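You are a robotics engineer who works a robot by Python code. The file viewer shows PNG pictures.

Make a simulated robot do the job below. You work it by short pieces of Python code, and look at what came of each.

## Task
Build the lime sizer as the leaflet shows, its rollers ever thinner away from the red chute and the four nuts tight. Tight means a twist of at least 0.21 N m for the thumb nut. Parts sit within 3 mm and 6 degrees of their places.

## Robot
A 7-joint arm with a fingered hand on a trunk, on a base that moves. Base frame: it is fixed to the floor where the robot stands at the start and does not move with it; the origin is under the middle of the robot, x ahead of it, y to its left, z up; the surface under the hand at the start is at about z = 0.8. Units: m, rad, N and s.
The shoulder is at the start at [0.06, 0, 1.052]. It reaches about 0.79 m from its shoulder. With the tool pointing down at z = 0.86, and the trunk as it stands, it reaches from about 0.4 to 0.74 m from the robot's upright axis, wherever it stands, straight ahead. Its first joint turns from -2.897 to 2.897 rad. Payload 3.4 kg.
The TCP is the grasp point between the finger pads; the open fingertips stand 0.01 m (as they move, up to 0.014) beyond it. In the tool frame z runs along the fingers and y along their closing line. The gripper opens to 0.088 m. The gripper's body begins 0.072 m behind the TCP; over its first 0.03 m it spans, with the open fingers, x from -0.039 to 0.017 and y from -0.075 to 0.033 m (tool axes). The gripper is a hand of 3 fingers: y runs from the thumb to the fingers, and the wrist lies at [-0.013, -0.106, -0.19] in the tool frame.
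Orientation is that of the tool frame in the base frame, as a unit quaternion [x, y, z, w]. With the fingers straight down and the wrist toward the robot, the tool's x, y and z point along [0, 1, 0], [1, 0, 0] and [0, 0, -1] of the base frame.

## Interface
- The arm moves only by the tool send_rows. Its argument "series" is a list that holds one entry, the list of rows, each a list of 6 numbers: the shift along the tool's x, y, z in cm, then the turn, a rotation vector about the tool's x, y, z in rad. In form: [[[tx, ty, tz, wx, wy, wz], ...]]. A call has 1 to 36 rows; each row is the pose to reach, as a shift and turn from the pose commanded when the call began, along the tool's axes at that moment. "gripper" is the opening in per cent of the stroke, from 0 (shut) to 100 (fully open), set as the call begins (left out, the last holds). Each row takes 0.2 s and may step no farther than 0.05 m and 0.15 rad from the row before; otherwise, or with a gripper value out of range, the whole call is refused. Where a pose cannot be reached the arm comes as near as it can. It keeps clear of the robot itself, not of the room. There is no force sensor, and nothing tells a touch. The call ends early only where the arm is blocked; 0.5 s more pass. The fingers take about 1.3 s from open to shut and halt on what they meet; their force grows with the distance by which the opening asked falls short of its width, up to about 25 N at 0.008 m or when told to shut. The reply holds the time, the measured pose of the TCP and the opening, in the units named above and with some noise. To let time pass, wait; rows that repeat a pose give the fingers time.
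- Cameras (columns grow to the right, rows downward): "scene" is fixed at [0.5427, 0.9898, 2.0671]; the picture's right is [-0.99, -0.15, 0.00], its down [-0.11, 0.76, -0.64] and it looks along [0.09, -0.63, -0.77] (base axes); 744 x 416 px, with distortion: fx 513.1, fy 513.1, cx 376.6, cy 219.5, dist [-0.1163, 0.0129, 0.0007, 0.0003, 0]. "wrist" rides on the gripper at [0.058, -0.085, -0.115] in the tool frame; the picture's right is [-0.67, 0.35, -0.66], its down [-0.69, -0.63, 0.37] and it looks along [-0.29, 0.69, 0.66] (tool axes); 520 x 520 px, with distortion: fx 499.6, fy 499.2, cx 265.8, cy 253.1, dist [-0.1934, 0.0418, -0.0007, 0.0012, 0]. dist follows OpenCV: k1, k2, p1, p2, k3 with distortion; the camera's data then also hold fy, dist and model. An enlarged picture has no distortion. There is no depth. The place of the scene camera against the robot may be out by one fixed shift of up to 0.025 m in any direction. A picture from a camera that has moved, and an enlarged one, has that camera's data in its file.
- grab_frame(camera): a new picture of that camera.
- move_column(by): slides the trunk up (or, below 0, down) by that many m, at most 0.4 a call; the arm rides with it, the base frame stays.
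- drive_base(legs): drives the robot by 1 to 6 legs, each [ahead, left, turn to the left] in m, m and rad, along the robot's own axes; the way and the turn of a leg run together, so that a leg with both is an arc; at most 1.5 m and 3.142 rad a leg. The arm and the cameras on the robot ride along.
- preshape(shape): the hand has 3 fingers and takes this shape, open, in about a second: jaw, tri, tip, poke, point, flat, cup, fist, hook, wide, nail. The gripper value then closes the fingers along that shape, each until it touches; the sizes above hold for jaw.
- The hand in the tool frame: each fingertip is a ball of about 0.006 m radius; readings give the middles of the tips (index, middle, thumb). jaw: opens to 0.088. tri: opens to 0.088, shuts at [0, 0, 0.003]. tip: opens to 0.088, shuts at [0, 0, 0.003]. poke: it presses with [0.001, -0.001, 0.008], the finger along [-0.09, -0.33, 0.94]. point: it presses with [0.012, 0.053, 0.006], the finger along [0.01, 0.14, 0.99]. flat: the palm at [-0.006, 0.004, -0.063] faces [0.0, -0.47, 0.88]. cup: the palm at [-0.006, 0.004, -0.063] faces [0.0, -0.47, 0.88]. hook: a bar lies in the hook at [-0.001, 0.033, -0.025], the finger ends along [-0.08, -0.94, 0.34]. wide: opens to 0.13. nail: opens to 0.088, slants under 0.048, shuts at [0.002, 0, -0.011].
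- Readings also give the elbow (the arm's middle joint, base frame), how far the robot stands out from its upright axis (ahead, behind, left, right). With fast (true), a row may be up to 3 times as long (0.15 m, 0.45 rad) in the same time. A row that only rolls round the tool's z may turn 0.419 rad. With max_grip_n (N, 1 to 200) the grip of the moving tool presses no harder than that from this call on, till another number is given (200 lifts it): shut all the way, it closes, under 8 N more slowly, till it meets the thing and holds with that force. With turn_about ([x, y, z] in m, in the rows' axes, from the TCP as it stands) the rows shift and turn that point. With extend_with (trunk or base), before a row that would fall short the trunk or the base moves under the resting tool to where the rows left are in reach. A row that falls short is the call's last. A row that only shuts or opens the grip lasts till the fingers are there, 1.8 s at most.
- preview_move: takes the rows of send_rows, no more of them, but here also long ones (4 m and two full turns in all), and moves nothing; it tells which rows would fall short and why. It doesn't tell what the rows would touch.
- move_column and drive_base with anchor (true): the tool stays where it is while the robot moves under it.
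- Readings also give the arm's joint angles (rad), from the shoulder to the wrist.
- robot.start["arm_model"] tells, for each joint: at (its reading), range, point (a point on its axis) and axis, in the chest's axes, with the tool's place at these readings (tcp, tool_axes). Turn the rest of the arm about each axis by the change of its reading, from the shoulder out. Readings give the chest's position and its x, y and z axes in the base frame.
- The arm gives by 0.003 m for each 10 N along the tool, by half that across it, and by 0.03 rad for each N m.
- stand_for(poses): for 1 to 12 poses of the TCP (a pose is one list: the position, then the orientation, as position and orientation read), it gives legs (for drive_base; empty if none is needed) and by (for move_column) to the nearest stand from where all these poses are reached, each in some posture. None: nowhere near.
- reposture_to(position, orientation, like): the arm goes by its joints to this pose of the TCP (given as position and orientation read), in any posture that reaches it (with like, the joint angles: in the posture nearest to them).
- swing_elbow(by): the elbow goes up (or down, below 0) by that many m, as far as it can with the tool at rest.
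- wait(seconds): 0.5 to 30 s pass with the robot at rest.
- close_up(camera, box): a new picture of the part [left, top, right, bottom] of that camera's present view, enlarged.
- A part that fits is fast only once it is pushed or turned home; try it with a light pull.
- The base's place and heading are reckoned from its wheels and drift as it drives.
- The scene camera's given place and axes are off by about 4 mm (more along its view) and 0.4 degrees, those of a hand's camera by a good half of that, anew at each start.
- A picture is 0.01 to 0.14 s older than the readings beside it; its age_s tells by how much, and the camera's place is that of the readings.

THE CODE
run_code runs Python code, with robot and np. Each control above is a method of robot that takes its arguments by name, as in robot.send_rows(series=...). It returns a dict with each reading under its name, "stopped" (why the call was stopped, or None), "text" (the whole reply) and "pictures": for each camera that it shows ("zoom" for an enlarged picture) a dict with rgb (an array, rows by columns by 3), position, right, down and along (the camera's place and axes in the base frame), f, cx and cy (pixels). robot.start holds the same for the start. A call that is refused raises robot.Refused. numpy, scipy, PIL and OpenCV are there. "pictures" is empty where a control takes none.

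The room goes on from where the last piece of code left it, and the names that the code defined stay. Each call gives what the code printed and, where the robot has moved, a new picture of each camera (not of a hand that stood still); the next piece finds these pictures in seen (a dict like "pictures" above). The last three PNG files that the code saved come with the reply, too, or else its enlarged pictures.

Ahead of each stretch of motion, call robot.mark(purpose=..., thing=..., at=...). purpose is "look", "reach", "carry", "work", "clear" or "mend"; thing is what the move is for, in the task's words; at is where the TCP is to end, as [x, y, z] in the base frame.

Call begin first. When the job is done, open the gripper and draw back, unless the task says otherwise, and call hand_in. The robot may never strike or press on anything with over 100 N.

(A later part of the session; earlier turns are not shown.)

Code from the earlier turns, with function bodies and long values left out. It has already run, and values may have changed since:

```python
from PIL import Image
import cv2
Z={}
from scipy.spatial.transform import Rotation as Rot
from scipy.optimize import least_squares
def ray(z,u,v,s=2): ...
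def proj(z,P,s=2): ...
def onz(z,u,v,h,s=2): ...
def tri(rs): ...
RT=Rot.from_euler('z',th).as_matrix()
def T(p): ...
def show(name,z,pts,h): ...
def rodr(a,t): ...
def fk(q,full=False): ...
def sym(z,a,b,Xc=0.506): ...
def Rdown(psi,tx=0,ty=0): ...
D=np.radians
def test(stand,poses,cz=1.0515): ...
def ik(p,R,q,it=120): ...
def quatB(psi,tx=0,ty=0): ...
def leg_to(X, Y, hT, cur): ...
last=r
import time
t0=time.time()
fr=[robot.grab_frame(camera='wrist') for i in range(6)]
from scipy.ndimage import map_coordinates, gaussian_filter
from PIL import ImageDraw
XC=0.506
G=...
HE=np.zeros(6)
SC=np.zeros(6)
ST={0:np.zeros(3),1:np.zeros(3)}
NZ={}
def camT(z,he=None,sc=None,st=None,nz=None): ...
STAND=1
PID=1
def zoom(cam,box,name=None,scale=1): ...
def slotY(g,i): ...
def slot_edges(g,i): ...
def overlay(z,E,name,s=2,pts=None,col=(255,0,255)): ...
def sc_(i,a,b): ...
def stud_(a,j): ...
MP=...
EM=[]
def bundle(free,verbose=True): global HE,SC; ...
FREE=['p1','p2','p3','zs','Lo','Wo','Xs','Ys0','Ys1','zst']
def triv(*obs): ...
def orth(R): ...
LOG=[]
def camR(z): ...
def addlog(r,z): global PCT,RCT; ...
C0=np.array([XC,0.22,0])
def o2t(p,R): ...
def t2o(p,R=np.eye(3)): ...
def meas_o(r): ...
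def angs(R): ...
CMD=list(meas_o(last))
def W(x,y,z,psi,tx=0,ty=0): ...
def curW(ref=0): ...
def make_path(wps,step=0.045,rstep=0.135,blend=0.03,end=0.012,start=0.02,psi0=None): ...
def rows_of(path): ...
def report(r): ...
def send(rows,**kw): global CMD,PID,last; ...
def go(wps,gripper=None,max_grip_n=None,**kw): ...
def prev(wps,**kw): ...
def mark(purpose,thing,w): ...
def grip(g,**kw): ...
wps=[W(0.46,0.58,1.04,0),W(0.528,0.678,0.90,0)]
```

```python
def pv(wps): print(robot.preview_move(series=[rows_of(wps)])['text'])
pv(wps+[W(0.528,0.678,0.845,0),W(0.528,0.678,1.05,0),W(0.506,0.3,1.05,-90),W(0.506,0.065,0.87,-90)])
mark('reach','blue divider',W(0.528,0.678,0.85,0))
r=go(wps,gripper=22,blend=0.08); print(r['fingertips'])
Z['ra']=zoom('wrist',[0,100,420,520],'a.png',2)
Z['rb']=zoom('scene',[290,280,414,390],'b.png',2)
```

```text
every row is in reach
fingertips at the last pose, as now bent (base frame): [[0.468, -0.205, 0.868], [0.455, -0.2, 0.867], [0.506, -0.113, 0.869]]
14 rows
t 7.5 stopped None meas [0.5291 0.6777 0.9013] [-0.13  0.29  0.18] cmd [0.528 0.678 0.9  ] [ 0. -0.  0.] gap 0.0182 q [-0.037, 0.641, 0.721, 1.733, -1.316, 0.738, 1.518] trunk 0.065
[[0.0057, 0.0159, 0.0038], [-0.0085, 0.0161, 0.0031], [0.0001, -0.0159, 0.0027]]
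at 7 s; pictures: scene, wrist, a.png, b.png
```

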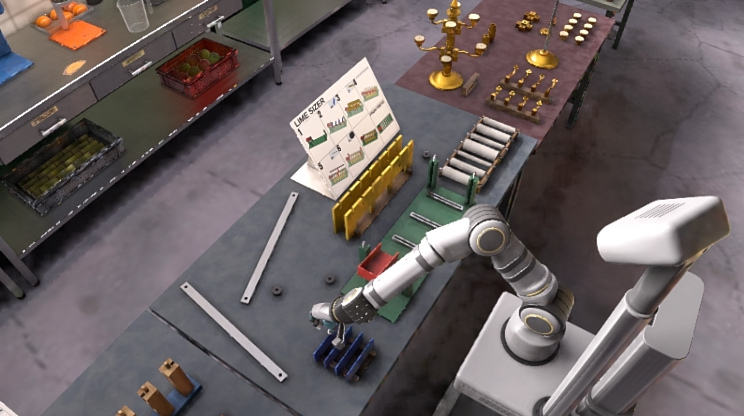

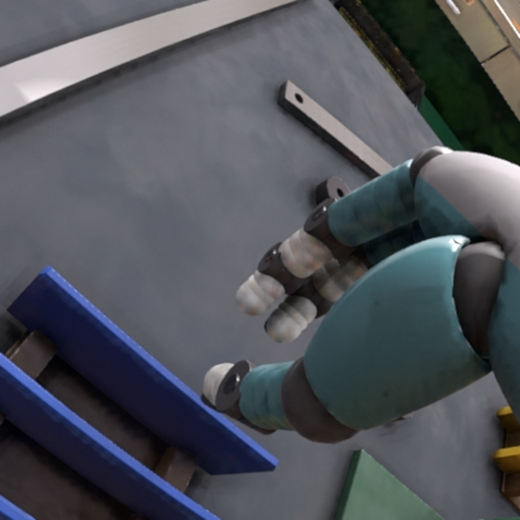

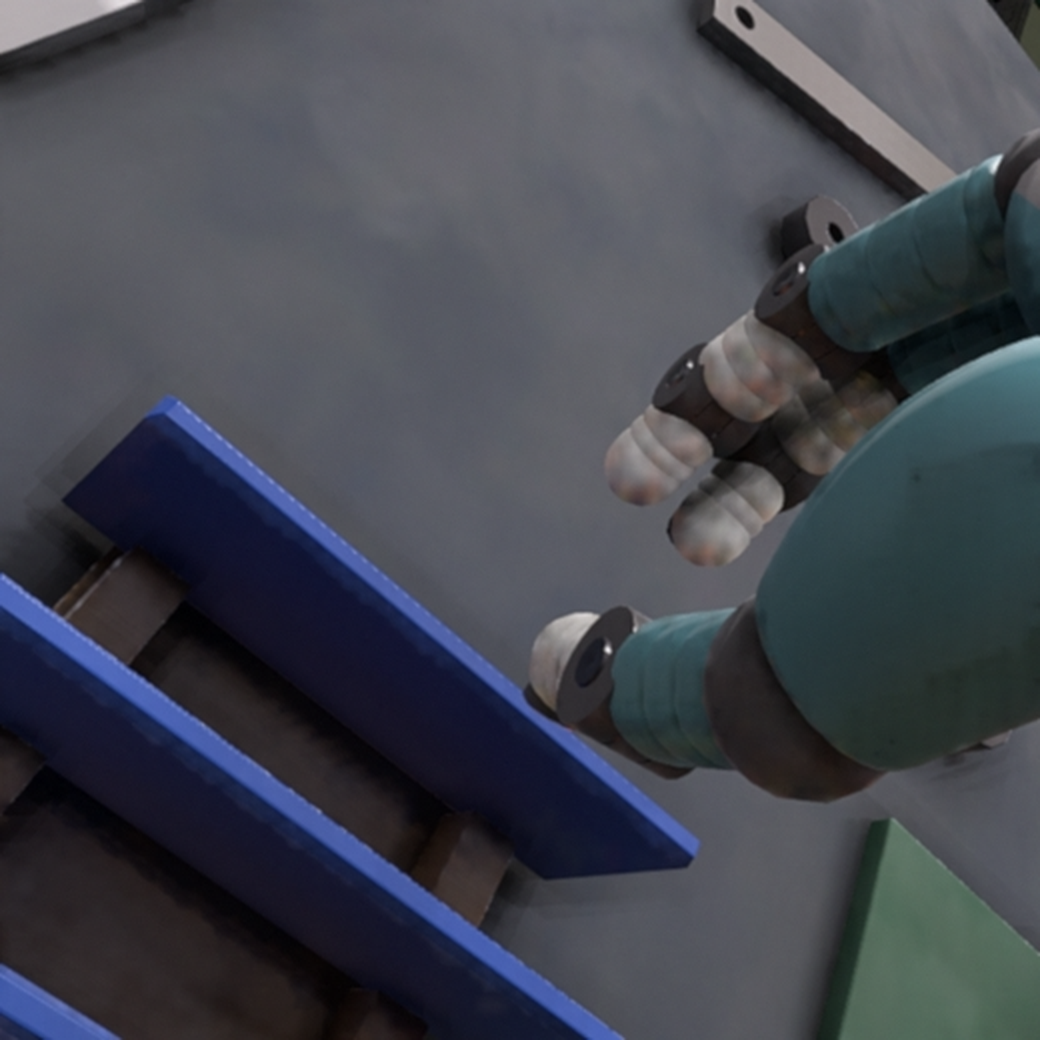

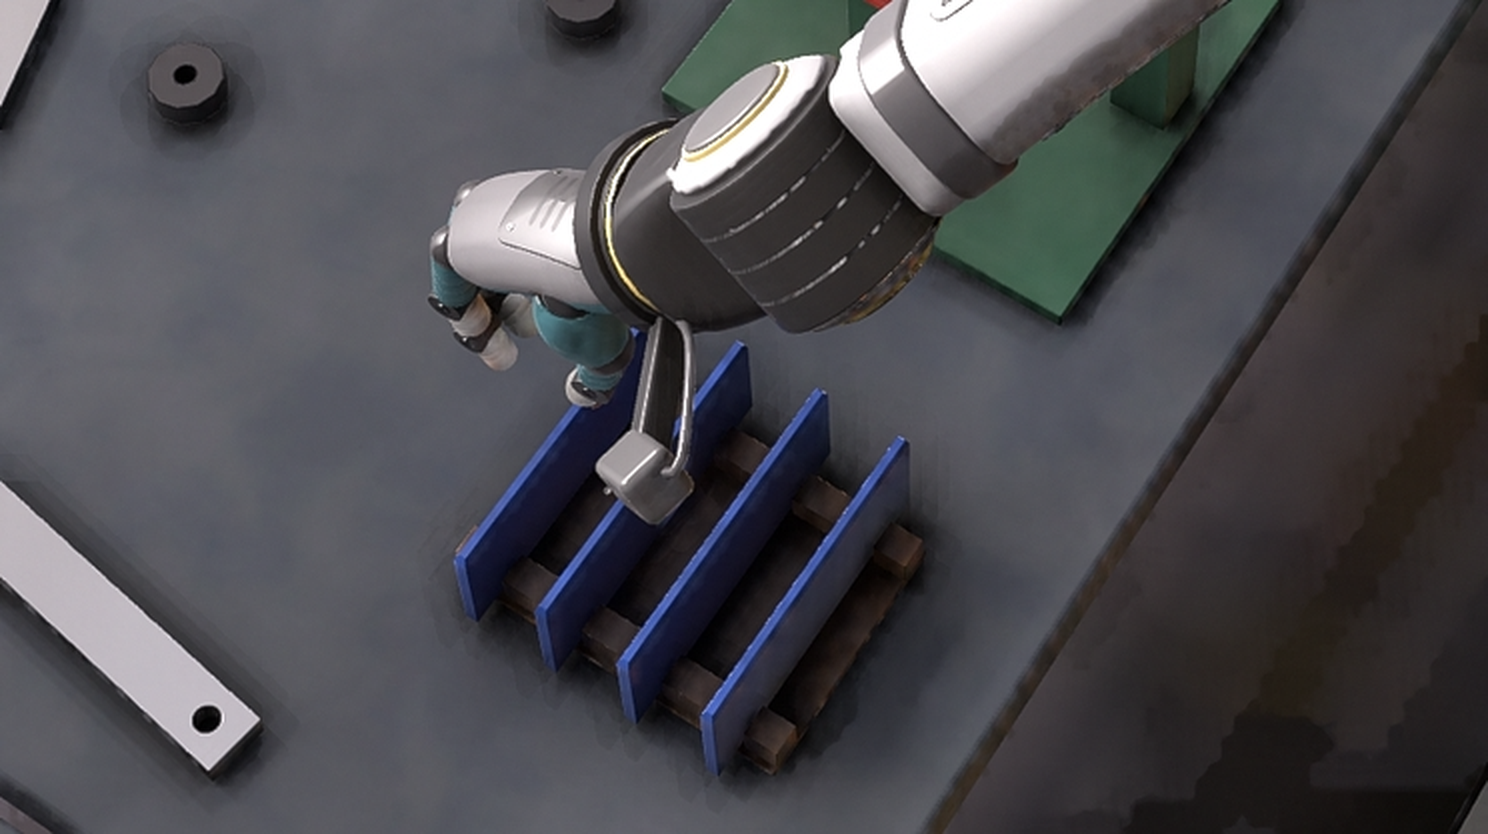

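```python
def addpt(name,*obs):
    p,e=triv(*obs)
    for a,v in zip('xyz',p): G[name+a]=v; FREE.append(name+a)
    for v,uv in obs: MP.append((v,lambda g,n=name: np.array([g[n+'x'],g[n+'y'],g[n+'z']]),uv))
    print(name,p,np.round(e,4))
def gp(n): return np.array([G[n+a] for a in 'xyz'])
addpt('dA',('ra',(62,499)),('d',(445,561)))
addpt('dB',('ra',(547,879)),('d',(754,153)))
addpt('dC',('ra',(160,415)),('d',(428,466)))
addpt('dD',('ra',(686,866)),('d',(744,62)))
addpt('n1',('ra',(837,232)),('rb',(185,74)))
addpt('h1',('ra',(744,17)),('bars',(662,451)))
addpt('pc',('ra',(892,818)),('b1',(316,516)))
bundle(FREE)
for n in ['dA','dB','dC','dD','n1','h1','pc']: print(n,gp(n))
def toolT(z):
    """tool pose (table frame) belonging to a wrist picture"""
    c=camT(z,he=np.zeros(6)); Rc=np.c_[c['right'],c['down'],c['along']]; R=Rc@RCT.T
    return c['position']-R@PCT,R
p,R=toolT(Z['ra']); print(p,np.degrees(angs(R)))
print(proj(camT(Z['ra']),p+np.array(last['fingertips'])@R.T))
# finger joints in the plane of the index
c=camT(Z['ra'])
for n,uv,x in [('DIP',(682,375),0.015),('PIP',(786,281),0.018),('thIP',(592,661),0.009)]:
    o,d=ray(c,*uv); o=R.T@(o-p); d=R.T@d; print(n,o+d*(x-o[0])/d[0], R.T@(tri([ray(c,*uv),ray(camT(Z['rb']),*{'DIP':(464,342),'PIP':(435,305),'thIP':(578,391)}[n])])[0]-p))
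```

```text
dA [0.527  0.7367 0.806 ] [0.0005 0.0005]
dB [0.5224 0.621  0.8186] [0.0006 0.0006]
dC [0.5275 0.7354 0.8524] [0.0004 0.0004]
dD [0.5244 0.6184 0.8564] [0.0007 0.0007]
n1 [0.7502 0.6238 0.8211] [0.0005 0.0005]
h1 [0.8104 0.6913 0.8126] [0.0002 0.0002]
pc [0.5938 0.5285 0.8139] [0.0007 0.0007]
rms pts 1.0044042664508894 edges 0
{'p1': 0.1079, 'p2': 0.2157, 'p3': 0.3231, 'zs': 0.8252, 'Lo': 0.0639, 'Wo': 0.0077, 'Xs': 0.0699, 'Ys0': 0.024, 'Ys1': 0.4294, 'zst': 0.9564, 'dAx': 0.5264, 'dAy': 0.7359, 'dAz': 0.8097, 'dBx': 0.5244, 'dBy': 0.6182, 'dBz': 0.8154, 'dCx': 0.5266, 'dCy': 0.7347, 'dCz': 0.8563, 'dDx': 0.5256, 'dDy': 0.6167, 'dDz': 0.8555, 'n1x': 0.7491, 'n1y': 0.6234, 'n1z': 0.8227, 'h1x': 0.8091, 'h1y': 0.6905, 'h1z': 0.8142, 'pcx': 0.5945, 'pcy': 0.5274, 'pcz': 0.8139}
HE [-0.     -0.0001  0.     -0.0005 -0.0015 -0.0015] SC [ 0.0029 -0.0036 -0.      0.0006  0.0009  0.0025]
ST {0: array([0.0008, 0.0024, 0.0015]), 1: array([-0.0029,  0.0094,  0.0116])}
NZ {0: array([ 0.    ,  0.    , -0.    , -0.0006, -0.0008,  0.    ]), 1: array([-0.0001,  0.    ,  0.    ,  0.0008,  0.001 ,  0.0002]), 2: array([ 0.0001, -0.    ,  0.    ,  0.0001, -0.    ,  0.    ])}
dA [0.5264 0.7359 0.8097]
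dB [0.5244 0.6182 0.8154]
dC [0.5266 0.7347 0.8563]
dD [0.5256 0.6167 0.8555]
n1 [0.7491 0.6234 0.8227]
h1 [0.8091 0.6905 0.8142]
pc [0.5945 0.5274 0.8139]
[0.5309 0.6749 0.9011] [-0.0004  0.3061 -0.1568]
[[635.3521 478.7239]
 [701.8337 537.305 ]
 [579.2261 675.2584]]
DIP [ 0.015   0.0203 -0.0139] [ 0.0141  0.0242 -0.0101]
PIP [ 0.018   0.024  -0.0352] [ 0.0152  0.0332 -0.0283]
thIP [ 0.009  -0.0246 -0.0159] [ 0.0067 -0.0192 -0.0084]
at 7 s; pictures: none, as the robot has not moved
```

```python
p,R=toolT(Z['ra']); c=curW(); print(c[:3]-p, np.degrees(c[3:]-angs(R)))
# re-centre my record of the commanded pose on the readings
pm,Rm=meas_o(last); CMD=[(CMD[0]+pm)/2,orth(CMD[1]+Rm)]
r=go([W(0.529,0.6765,0.875,0),W(0.529,0.6765,0.849,0)],gripper=17,blend=0.01,end=0.008)
r=grip(0); print(r['fingertips'])
Z['g0']=zoom('wrist',[0,100,420,520],'a.png',2)
Z['g0s']=zoom('scene',[290,300,414,390],'b.png',2)
```

```text
[-0.0017  0.0022 -0.0011] [-0.0781 -0.3061  0.1568]
4 rows
t 8.8 stopped None meas [0.5309 0.6755 0.8502] [-0.21 -0.23 -0.28] cmd [0.529  0.6765 0.849 ] [-0. -0. -0.] gap 0.0145 q [-0.096, 0.745, 0.642, 1.751, -1.508, 0.696, 1.707] trunk 0.065
t 10.2 stopped None meas [0.5308 0.6758 0.8502] [-0.21 -0.29 -0.18] cmd [0.529  0.6765 0.849 ] [-0. -0. -0.] gap 0.0 q [-0.096, 0.745, 0.642, 1.751, -1.508, 0.696, 1.707] trunk 0.065
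[[0.0054, 0.0046, 0.0029], [-0.0068, 0.0053, 0.0028], [0.0002, -0.0062, 0.0018]]
at 10 s; pictures: scene, wrist, a.png, b.png
```

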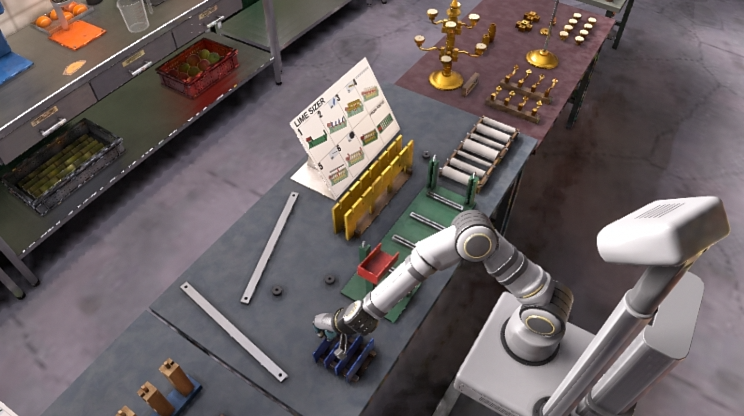

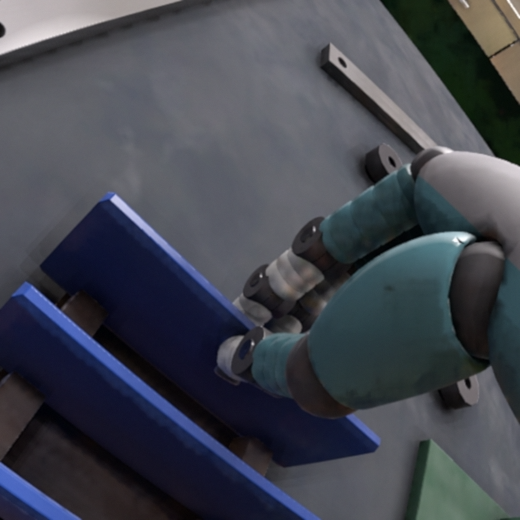

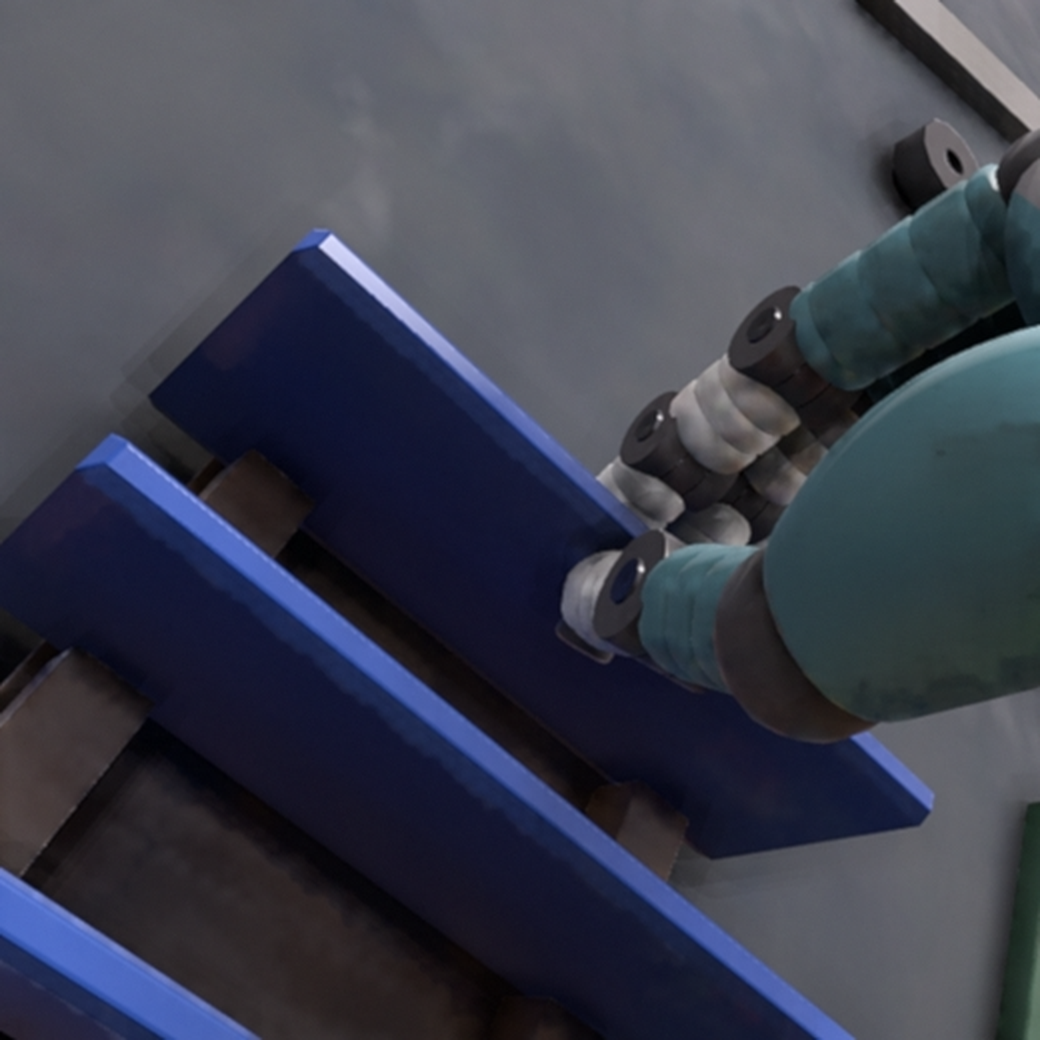

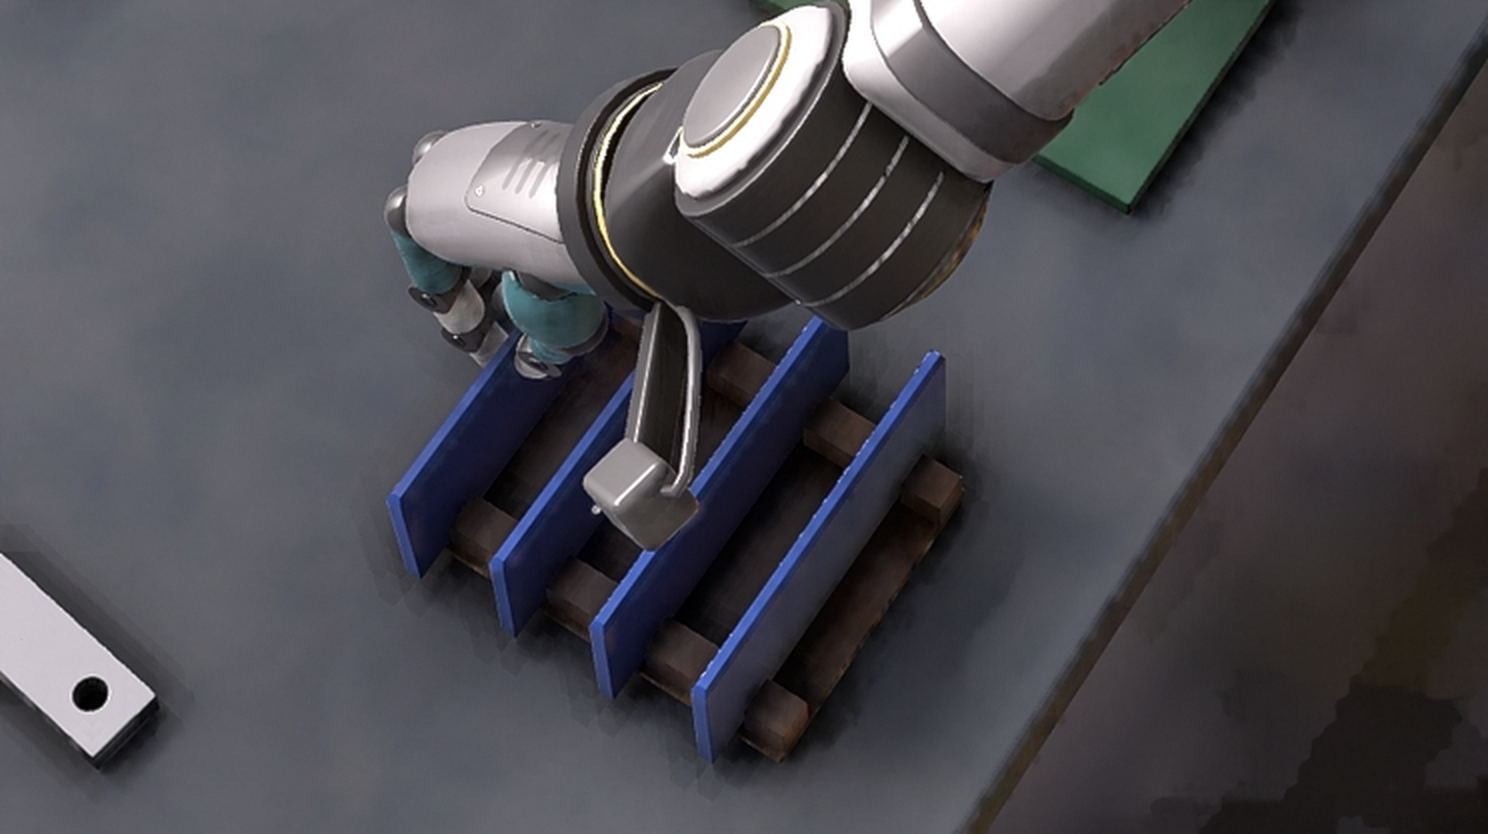

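```python
mark('carry','blue divider',W(XC,slotY(G,4),0.85,-90))
r=go([W(0.529,0.6765,0.89,0),W(0.529,0.66,0.97,-15)],start=0.01,blend=0.02,end=0.02); print(r['fingertips'])
Z['g1']=zoom('wrist',[0,100,420,520],'a.png',2)
Z['g1s']=zoom('scene',[270,280,394,370],'b.png',2)
```

```text
6 rows
t 11.9 stopped None meas [0.5293 0.6597 0.9698] [-15.14   0.     0.  ] cmd [0.529 0.66  0.97 ] [-15.   0.  -0.] gap 0.0 q [-0.045, 0.527, 0.75, 1.644, -1.117, 0.979, 1.541] trunk 0.065
[[0.0062, 0.0036, 0.0036], [-0.0047, 0.005, 0.0029], [0.0003, -0.0073, 0.0023]]
at 12 s; pictures: scene, wrist, a.png, b.png
```

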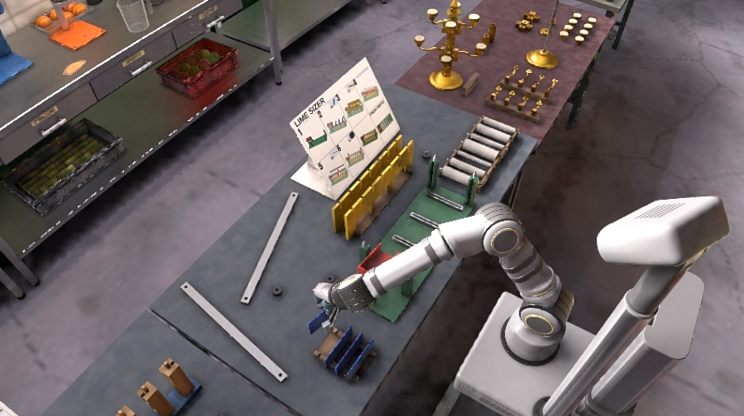

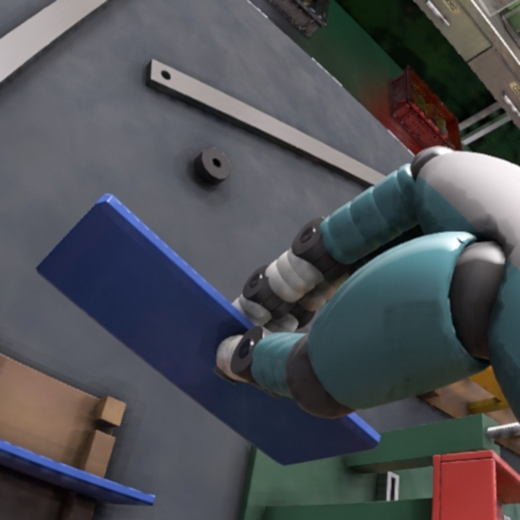

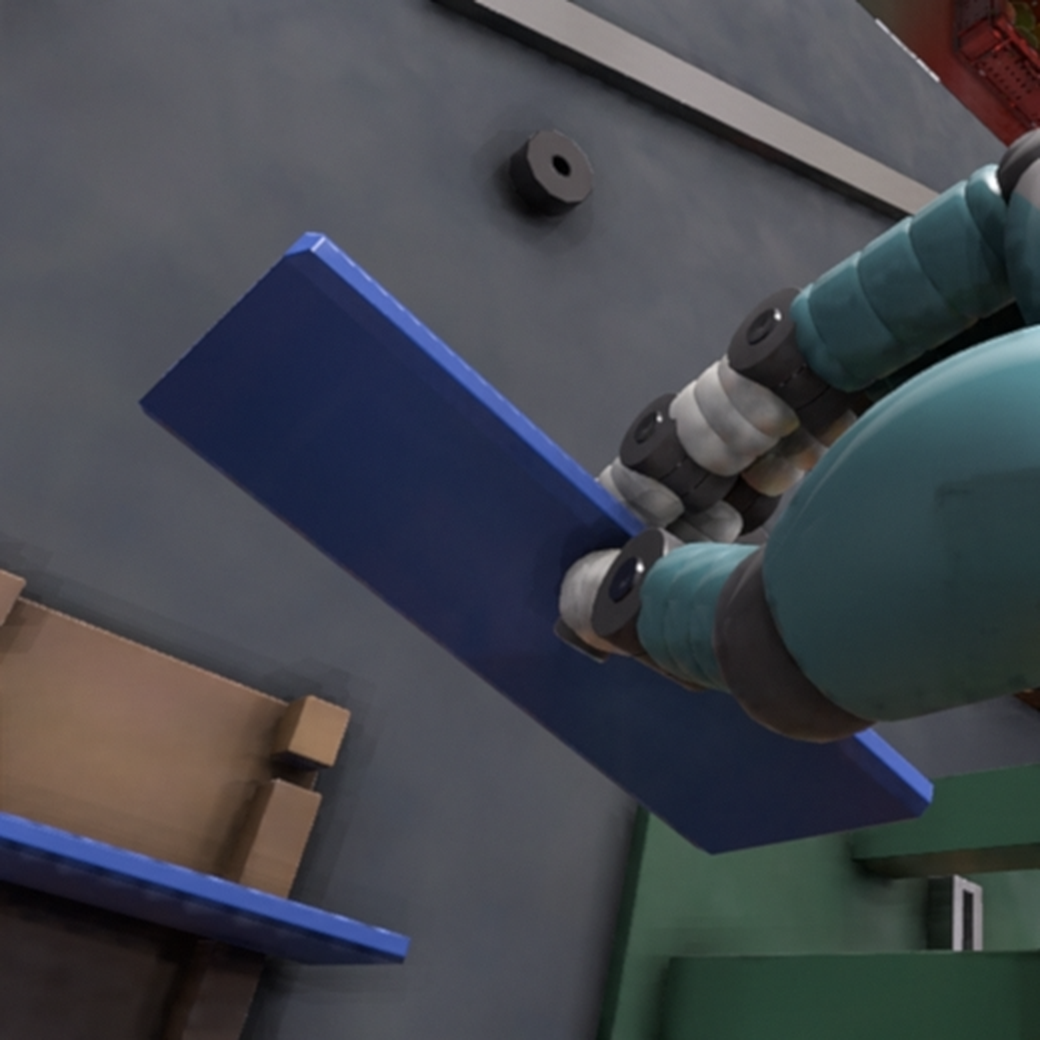

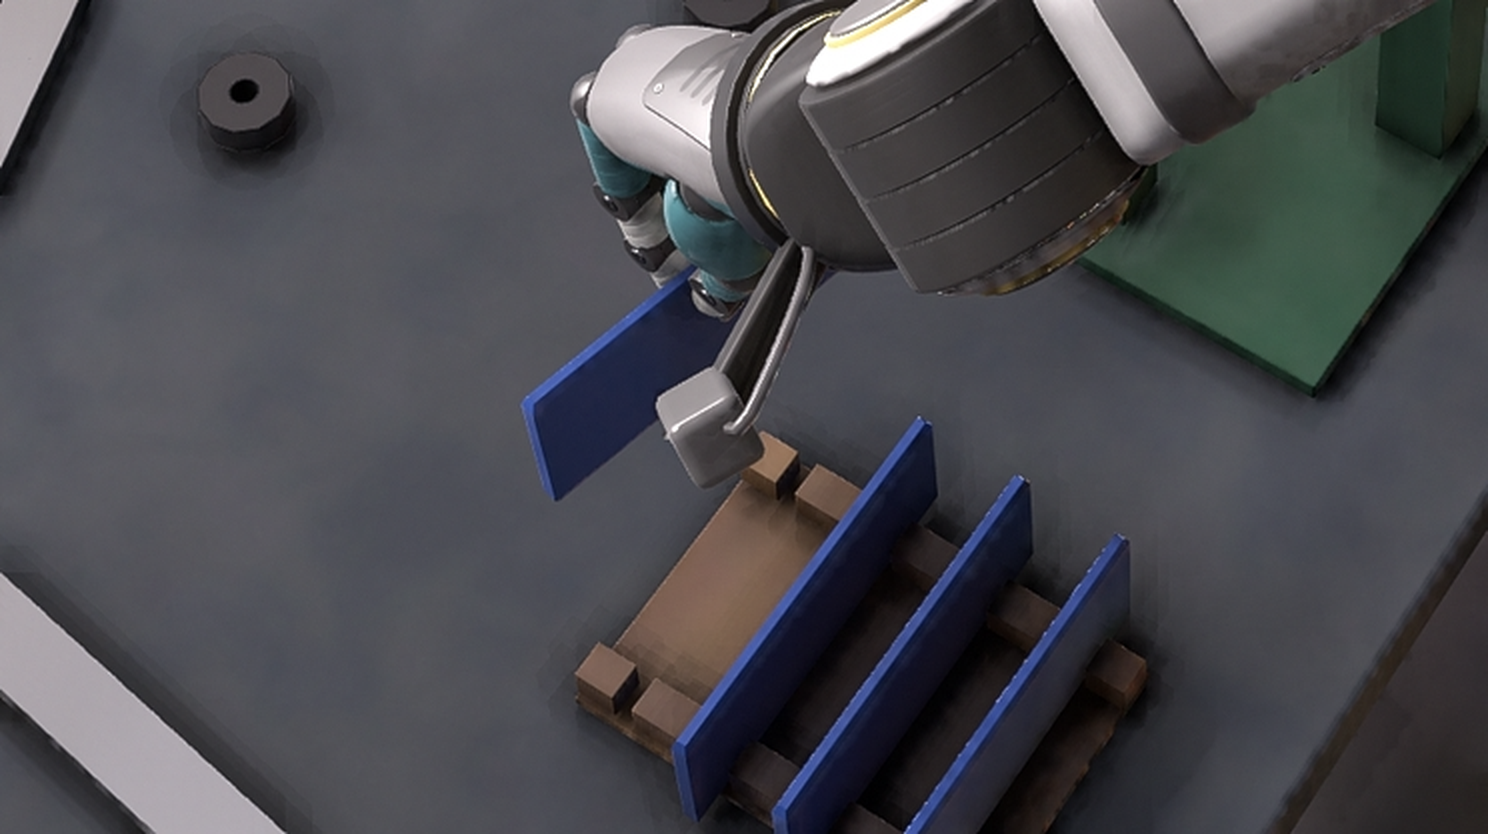

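```python
Z['g1a']=zoom('wrist',[30,185,130,285],'a.png',2)
Z['g1b']=zoom('wrist',[275,385,385,495],'b.png',2)
Z['g1c']=zoom('wrist',[70,440,160,520],'c.png',2)
```

```text
at 12 s; pictures: a.png, b.png, c.png
```

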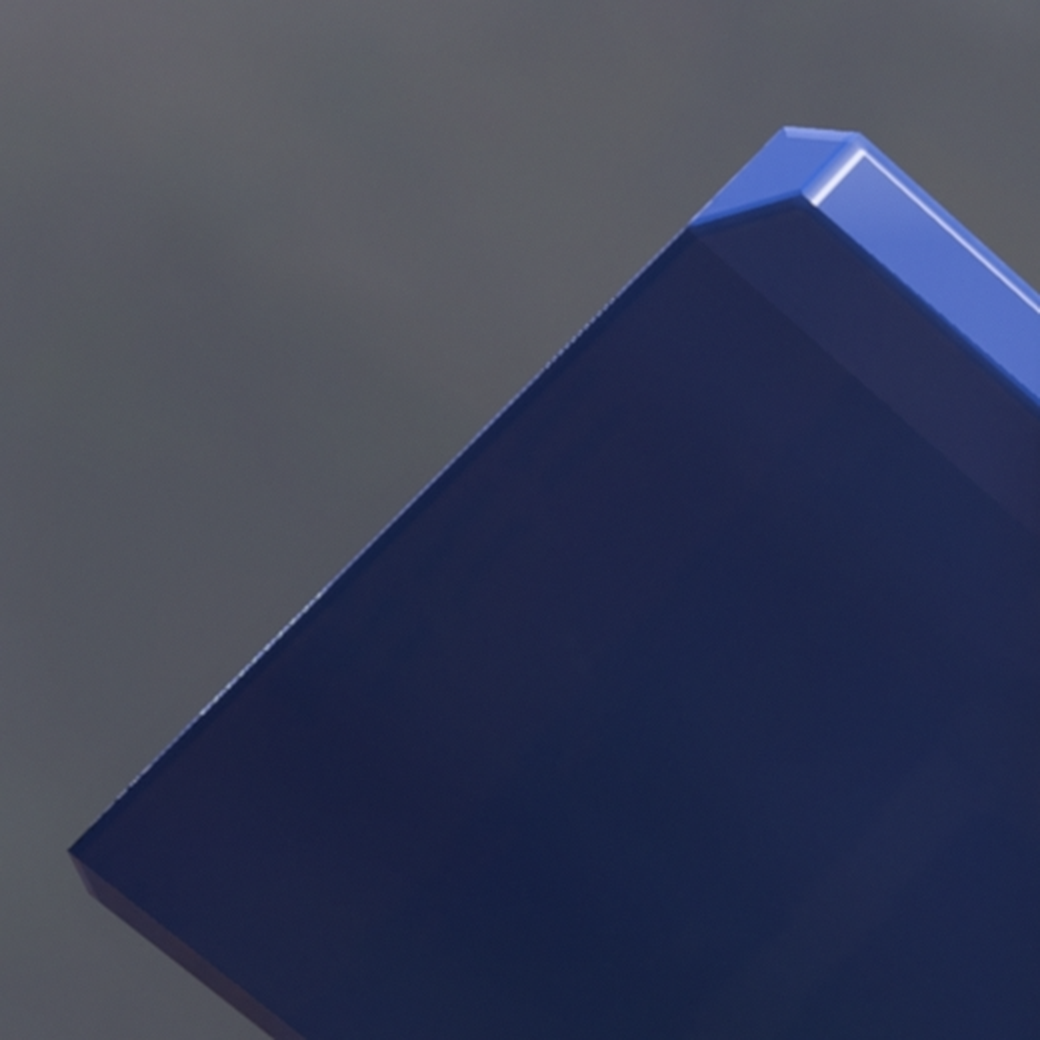

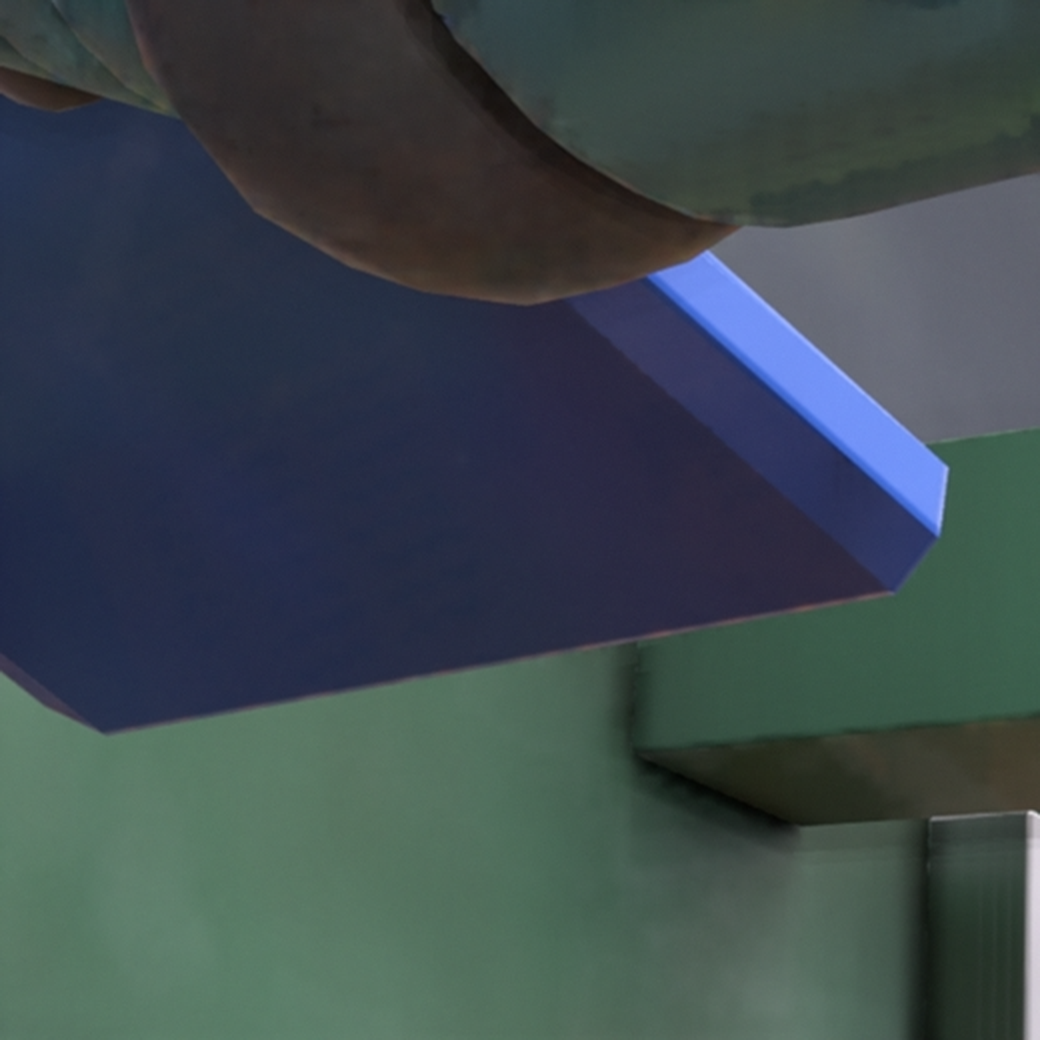

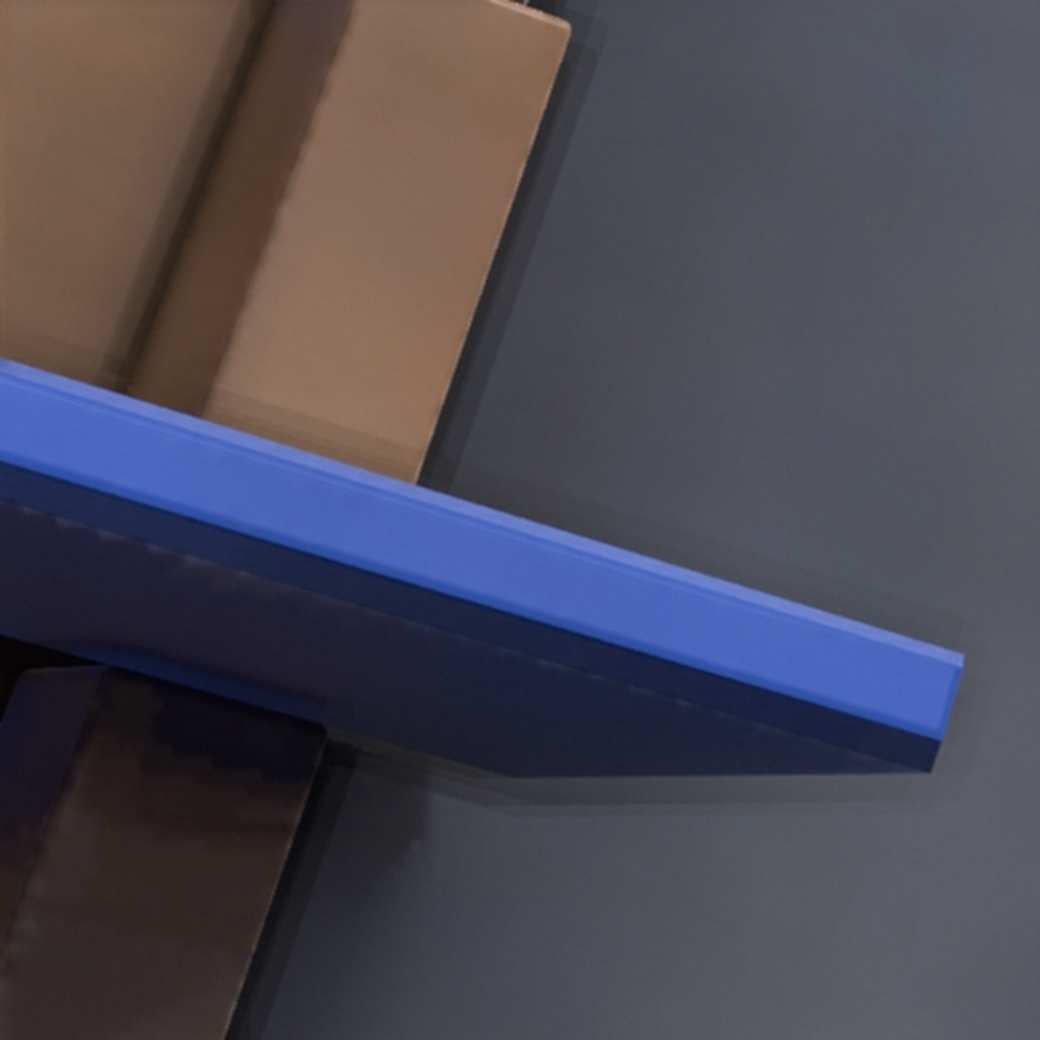

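```python
from scipy.spatial import ConvexHull
def chan(z,kind):
    key='ch_'+kind
    if key not in z:
        a=z['rgb'].astype(float); R_,G_,B_=a[...,0],a[...,1],a[...,2]; S=R_+G_+B_+30
        z[key]=gaussian_filter({'blue':(B_-np.maximum(R_,G_))/S*400,'gray':a.mean(2),'yellow':(np.minimum(R_,G_*1.2)-B_)/S*400,'green':(G_-(R_+B_)/2)/S*600,'rb':(R_+B_)/2}[kind],0.7)
    return z[key]
def edge_pts(z,A,B,nrm,kind,search=4,spacing=6,thr=4,trim=3):
    """A,B pixel ends (1x); nrm points to the side where the channel is higher"""
    im=chan(z,kind); L=np.linalg.norm(B-A)
    if L<2*trim+2: return np.zeros((0,2))
    t=np.linspace(trim,L-trim,max(2,int(L/spacing)))[:,None]; d=(B-A)/L; P=A+t*d
    n=np.array([-d[1],d[0]]); n=n*np.sign(n@nrm); s=np.arange(-search-1,search+1.01,0.25); out=[]
    for p in P:
        if not(search+3<p[0]<im.shape[1]-search-4 and search+3<p[1]<im.shape[0]-search-4): continue
        pr=np.mean([map_coordinates(im,(p+k*d+s[:,None]*n)[:,::-1].T,order=1) for k in(-1.5,0,1.5)],0)
        g=(pr[8:]-pr[:-8])/2; ss=s[4:-4]; i=int(np.argmax(g))
        if g[i]<thr or i<2 or i>len(g)-3: continue
        lo,hi=max(0,i-4),min(len(g),i+5); w=np.clip(g[lo:hi]-0.5*g[i],0,None)
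        out.append(p+n*(w@ss[lo:hi]/w.sum()))
    return np.array(out).reshape(-1,2)
# mask of the hand in the wrist picture (undistorted normalised coords), generous
def rawuv(z,px):
    x=(px[:,0]-z['cx'])/z['f']; y=(px[:,1]-z['cy'])/z['f']; r2=x*x+y*y; g=1-0.1934*r2+0.0418*r2*r2
    return np.c_[x*g*499.6+265.8,y*g*499.2+253.1]
from matplotlib.path import Path as MPath
```

```text
Traceback (most recent call last):
  File "code21", line 27, in <module>
    from matplotlib.path import Path as MPath
ModuleNotFoundError: No module named 'matplotlib'
at 12 s; pictures: none, as the robot has not moved
```

```python
HM=np.array([[208,345],[228,300],[240,268],[295,215],[400,155],[440,140],[520,150],[520,385],[400,412],[345,424],[300,418],[280,400],[208,385]],np.float32)
def unmasked(z,px):
    if z['cam']!='wrist' or len(px)==0: return px
    return px[[cv2.pointPolygonTest(HM,(float(u),float(v)),False)<0 for u,v in rawuv(z,px)]]
DV=dict(L=0.119,T=0.006,H=0.05,h=0.003,cx=0.0012,cy=0.0012)
def divV(d):
    V=[]
    for zz,ix,iy in [(d['H']/2,d['cx'],d['cy']),(d['H']/2-d['h'],0,0),(-d['H']/2+d['h'],0,0),(-d['H']/2,d['cx'],d['cy'])]:
        V+=[[a*(d['L']/2-ix),b*(d['T']/2-iy),zz] for a,b in [(-1,-1),(1,-1),(1,1),(-1,1)]]
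    return np.array(V)   # x along the length, z up
def place(V,x): return V@Rot.from_rotvec(x[3:]).as_matrix().T+x[:3]
def sil_meas(z,c,Vw,kind,search,thr=4):
    uv=proj(c,Vw,1); h=ConvexHull(uv).vertices; ctr=uv.mean(0); M=[]
    for i,j in zip(h,np.roll(h,-1)):
        px=unmasked(z,edge_pts(z,uv[i],uv[j],ctr-(uv[i]+uv[j])/2,kind,search,thr=thr))
        if len(px): M.append((i,j,px))
    return M
def sil_res(c,Vw,M):
    uv=proj(c,Vw,1); o=[np.zeros(0)]
    for i,j,px in M:
        d=uv[j]-uv[i]; d=d/np.linalg.norm(d); o.append((px-uv[i])@np.array([-d[1],d[0]])/0.5/np.sqrt(max(1,len(px)/4)))
    return np.concatenate(o)
def hullE(c,Vw):
    h=ConvexHull(proj(c,Vw,1)).vertices; return [(Vw[i],Vw[j]) for i,j in zip(h,np.roll(h,-1))]
# points on the held divider; its x runs along tool +x, its +y toward the thumb
ptsD=[('g1a',6,(692,228)),('g1a',2,(808,197)),('g1a',1,(862,140)),('g1a',5,(785,127)),('g1a',10,(68,851)),('g1a',14,(90,893)),('g1b',7,(893,593)),('g1b',3,(938,537)),('g1b',0,(947,467)),('g1b',11,(105,734)),('g1b',15,(48,708))]
keys=list(DV); x=np.r_[0.529,0.66,0.953,0,0,D(75),0.5285,0.676,0.832,0,0,D(90),[DV[k] for k in keys]]
CV={v:camT(Z[v]) for v in ['g1a','g1b','g1','g1s','d','ra']}
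for it,se in enumerate([None,6,4,3]):
    V=divV(dict(zip(keys,x[12:])))
    MM={} if se is None else {v:sil_meas(Z[v],CV[v],place(V,x[:6] if v[0]=='g' else x[6:12]),'blue',se) for v in CV}
    def res(x):
        V=divV(dict(zip(keys,x[12:]))); Vw=place(V,x[:6]); Vr=place(V,x[6:12])
        return np.concatenate([(proj(CV[v],Vw[i])[0]-uv)/3 for v,i,uv in ptsD]+[sil_res(CV[v],Vw if v[0]=='g' else Vr,M) for v,M in MM.items()]+[[(x[12]-0.119)/0.001],(x[6:12]-[0.5285,0.676,0.832,0,0,D(90)])/0.05])
    s=least_squares(res,x,x_scale=1e-3,loss='soft_l1'); x=s.x; print(x,np.sqrt(np.mean(s.fun**2)))
V=divV(dict(zip(keys,x[12:])))
overlay(Z['g1'],hullE(CV['g1'],place(V,x[:6])),'a.png'); overlay(Z['g1s'],hullE(CV['g1s'],place(V,x[:6])),'b.png'); overlay(Z['d'],hullE(CV['d'],place(V,x[6:12])),'c.png')
```

```text
[ 0.5271  0.6612  0.9537  0.0568  0.0362  1.3415  0.5285  0.676   0.832   0.     -0.      1.5708  0.119   0.0048  0.0493  0.0029  0.0015  0.001 ] 0.43456969284842073
[ 0.5285  0.6598  0.9511  0.053   0.038   1.3392  0.5291  0.6754  0.8313 -0.0016 -0.0019  1.574   0.1212  0.0048  0.0507  0.0029  0.0014  0.0009] 0.92033233752729
[ 0.5284  0.6599  0.9513  0.053   0.0381  1.3391  0.529   0.6755  0.8315 -0.0012  0.0013  1.5732  0.121   0.0048  0.0506  0.0029  0.0014  0.001 ] 0.845436933805826
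[ 0.5283  0.66    0.9515  0.0531  0.038   1.3392  0.5289  0.6756  0.8315 -0.0005  0.0025  1.5723  0.1208  0.0048  0.0505  0.0029  0.0014  0.001 ] 0.7689177723313617
at 12 s; pictures: a.png, b.png, c.png
```

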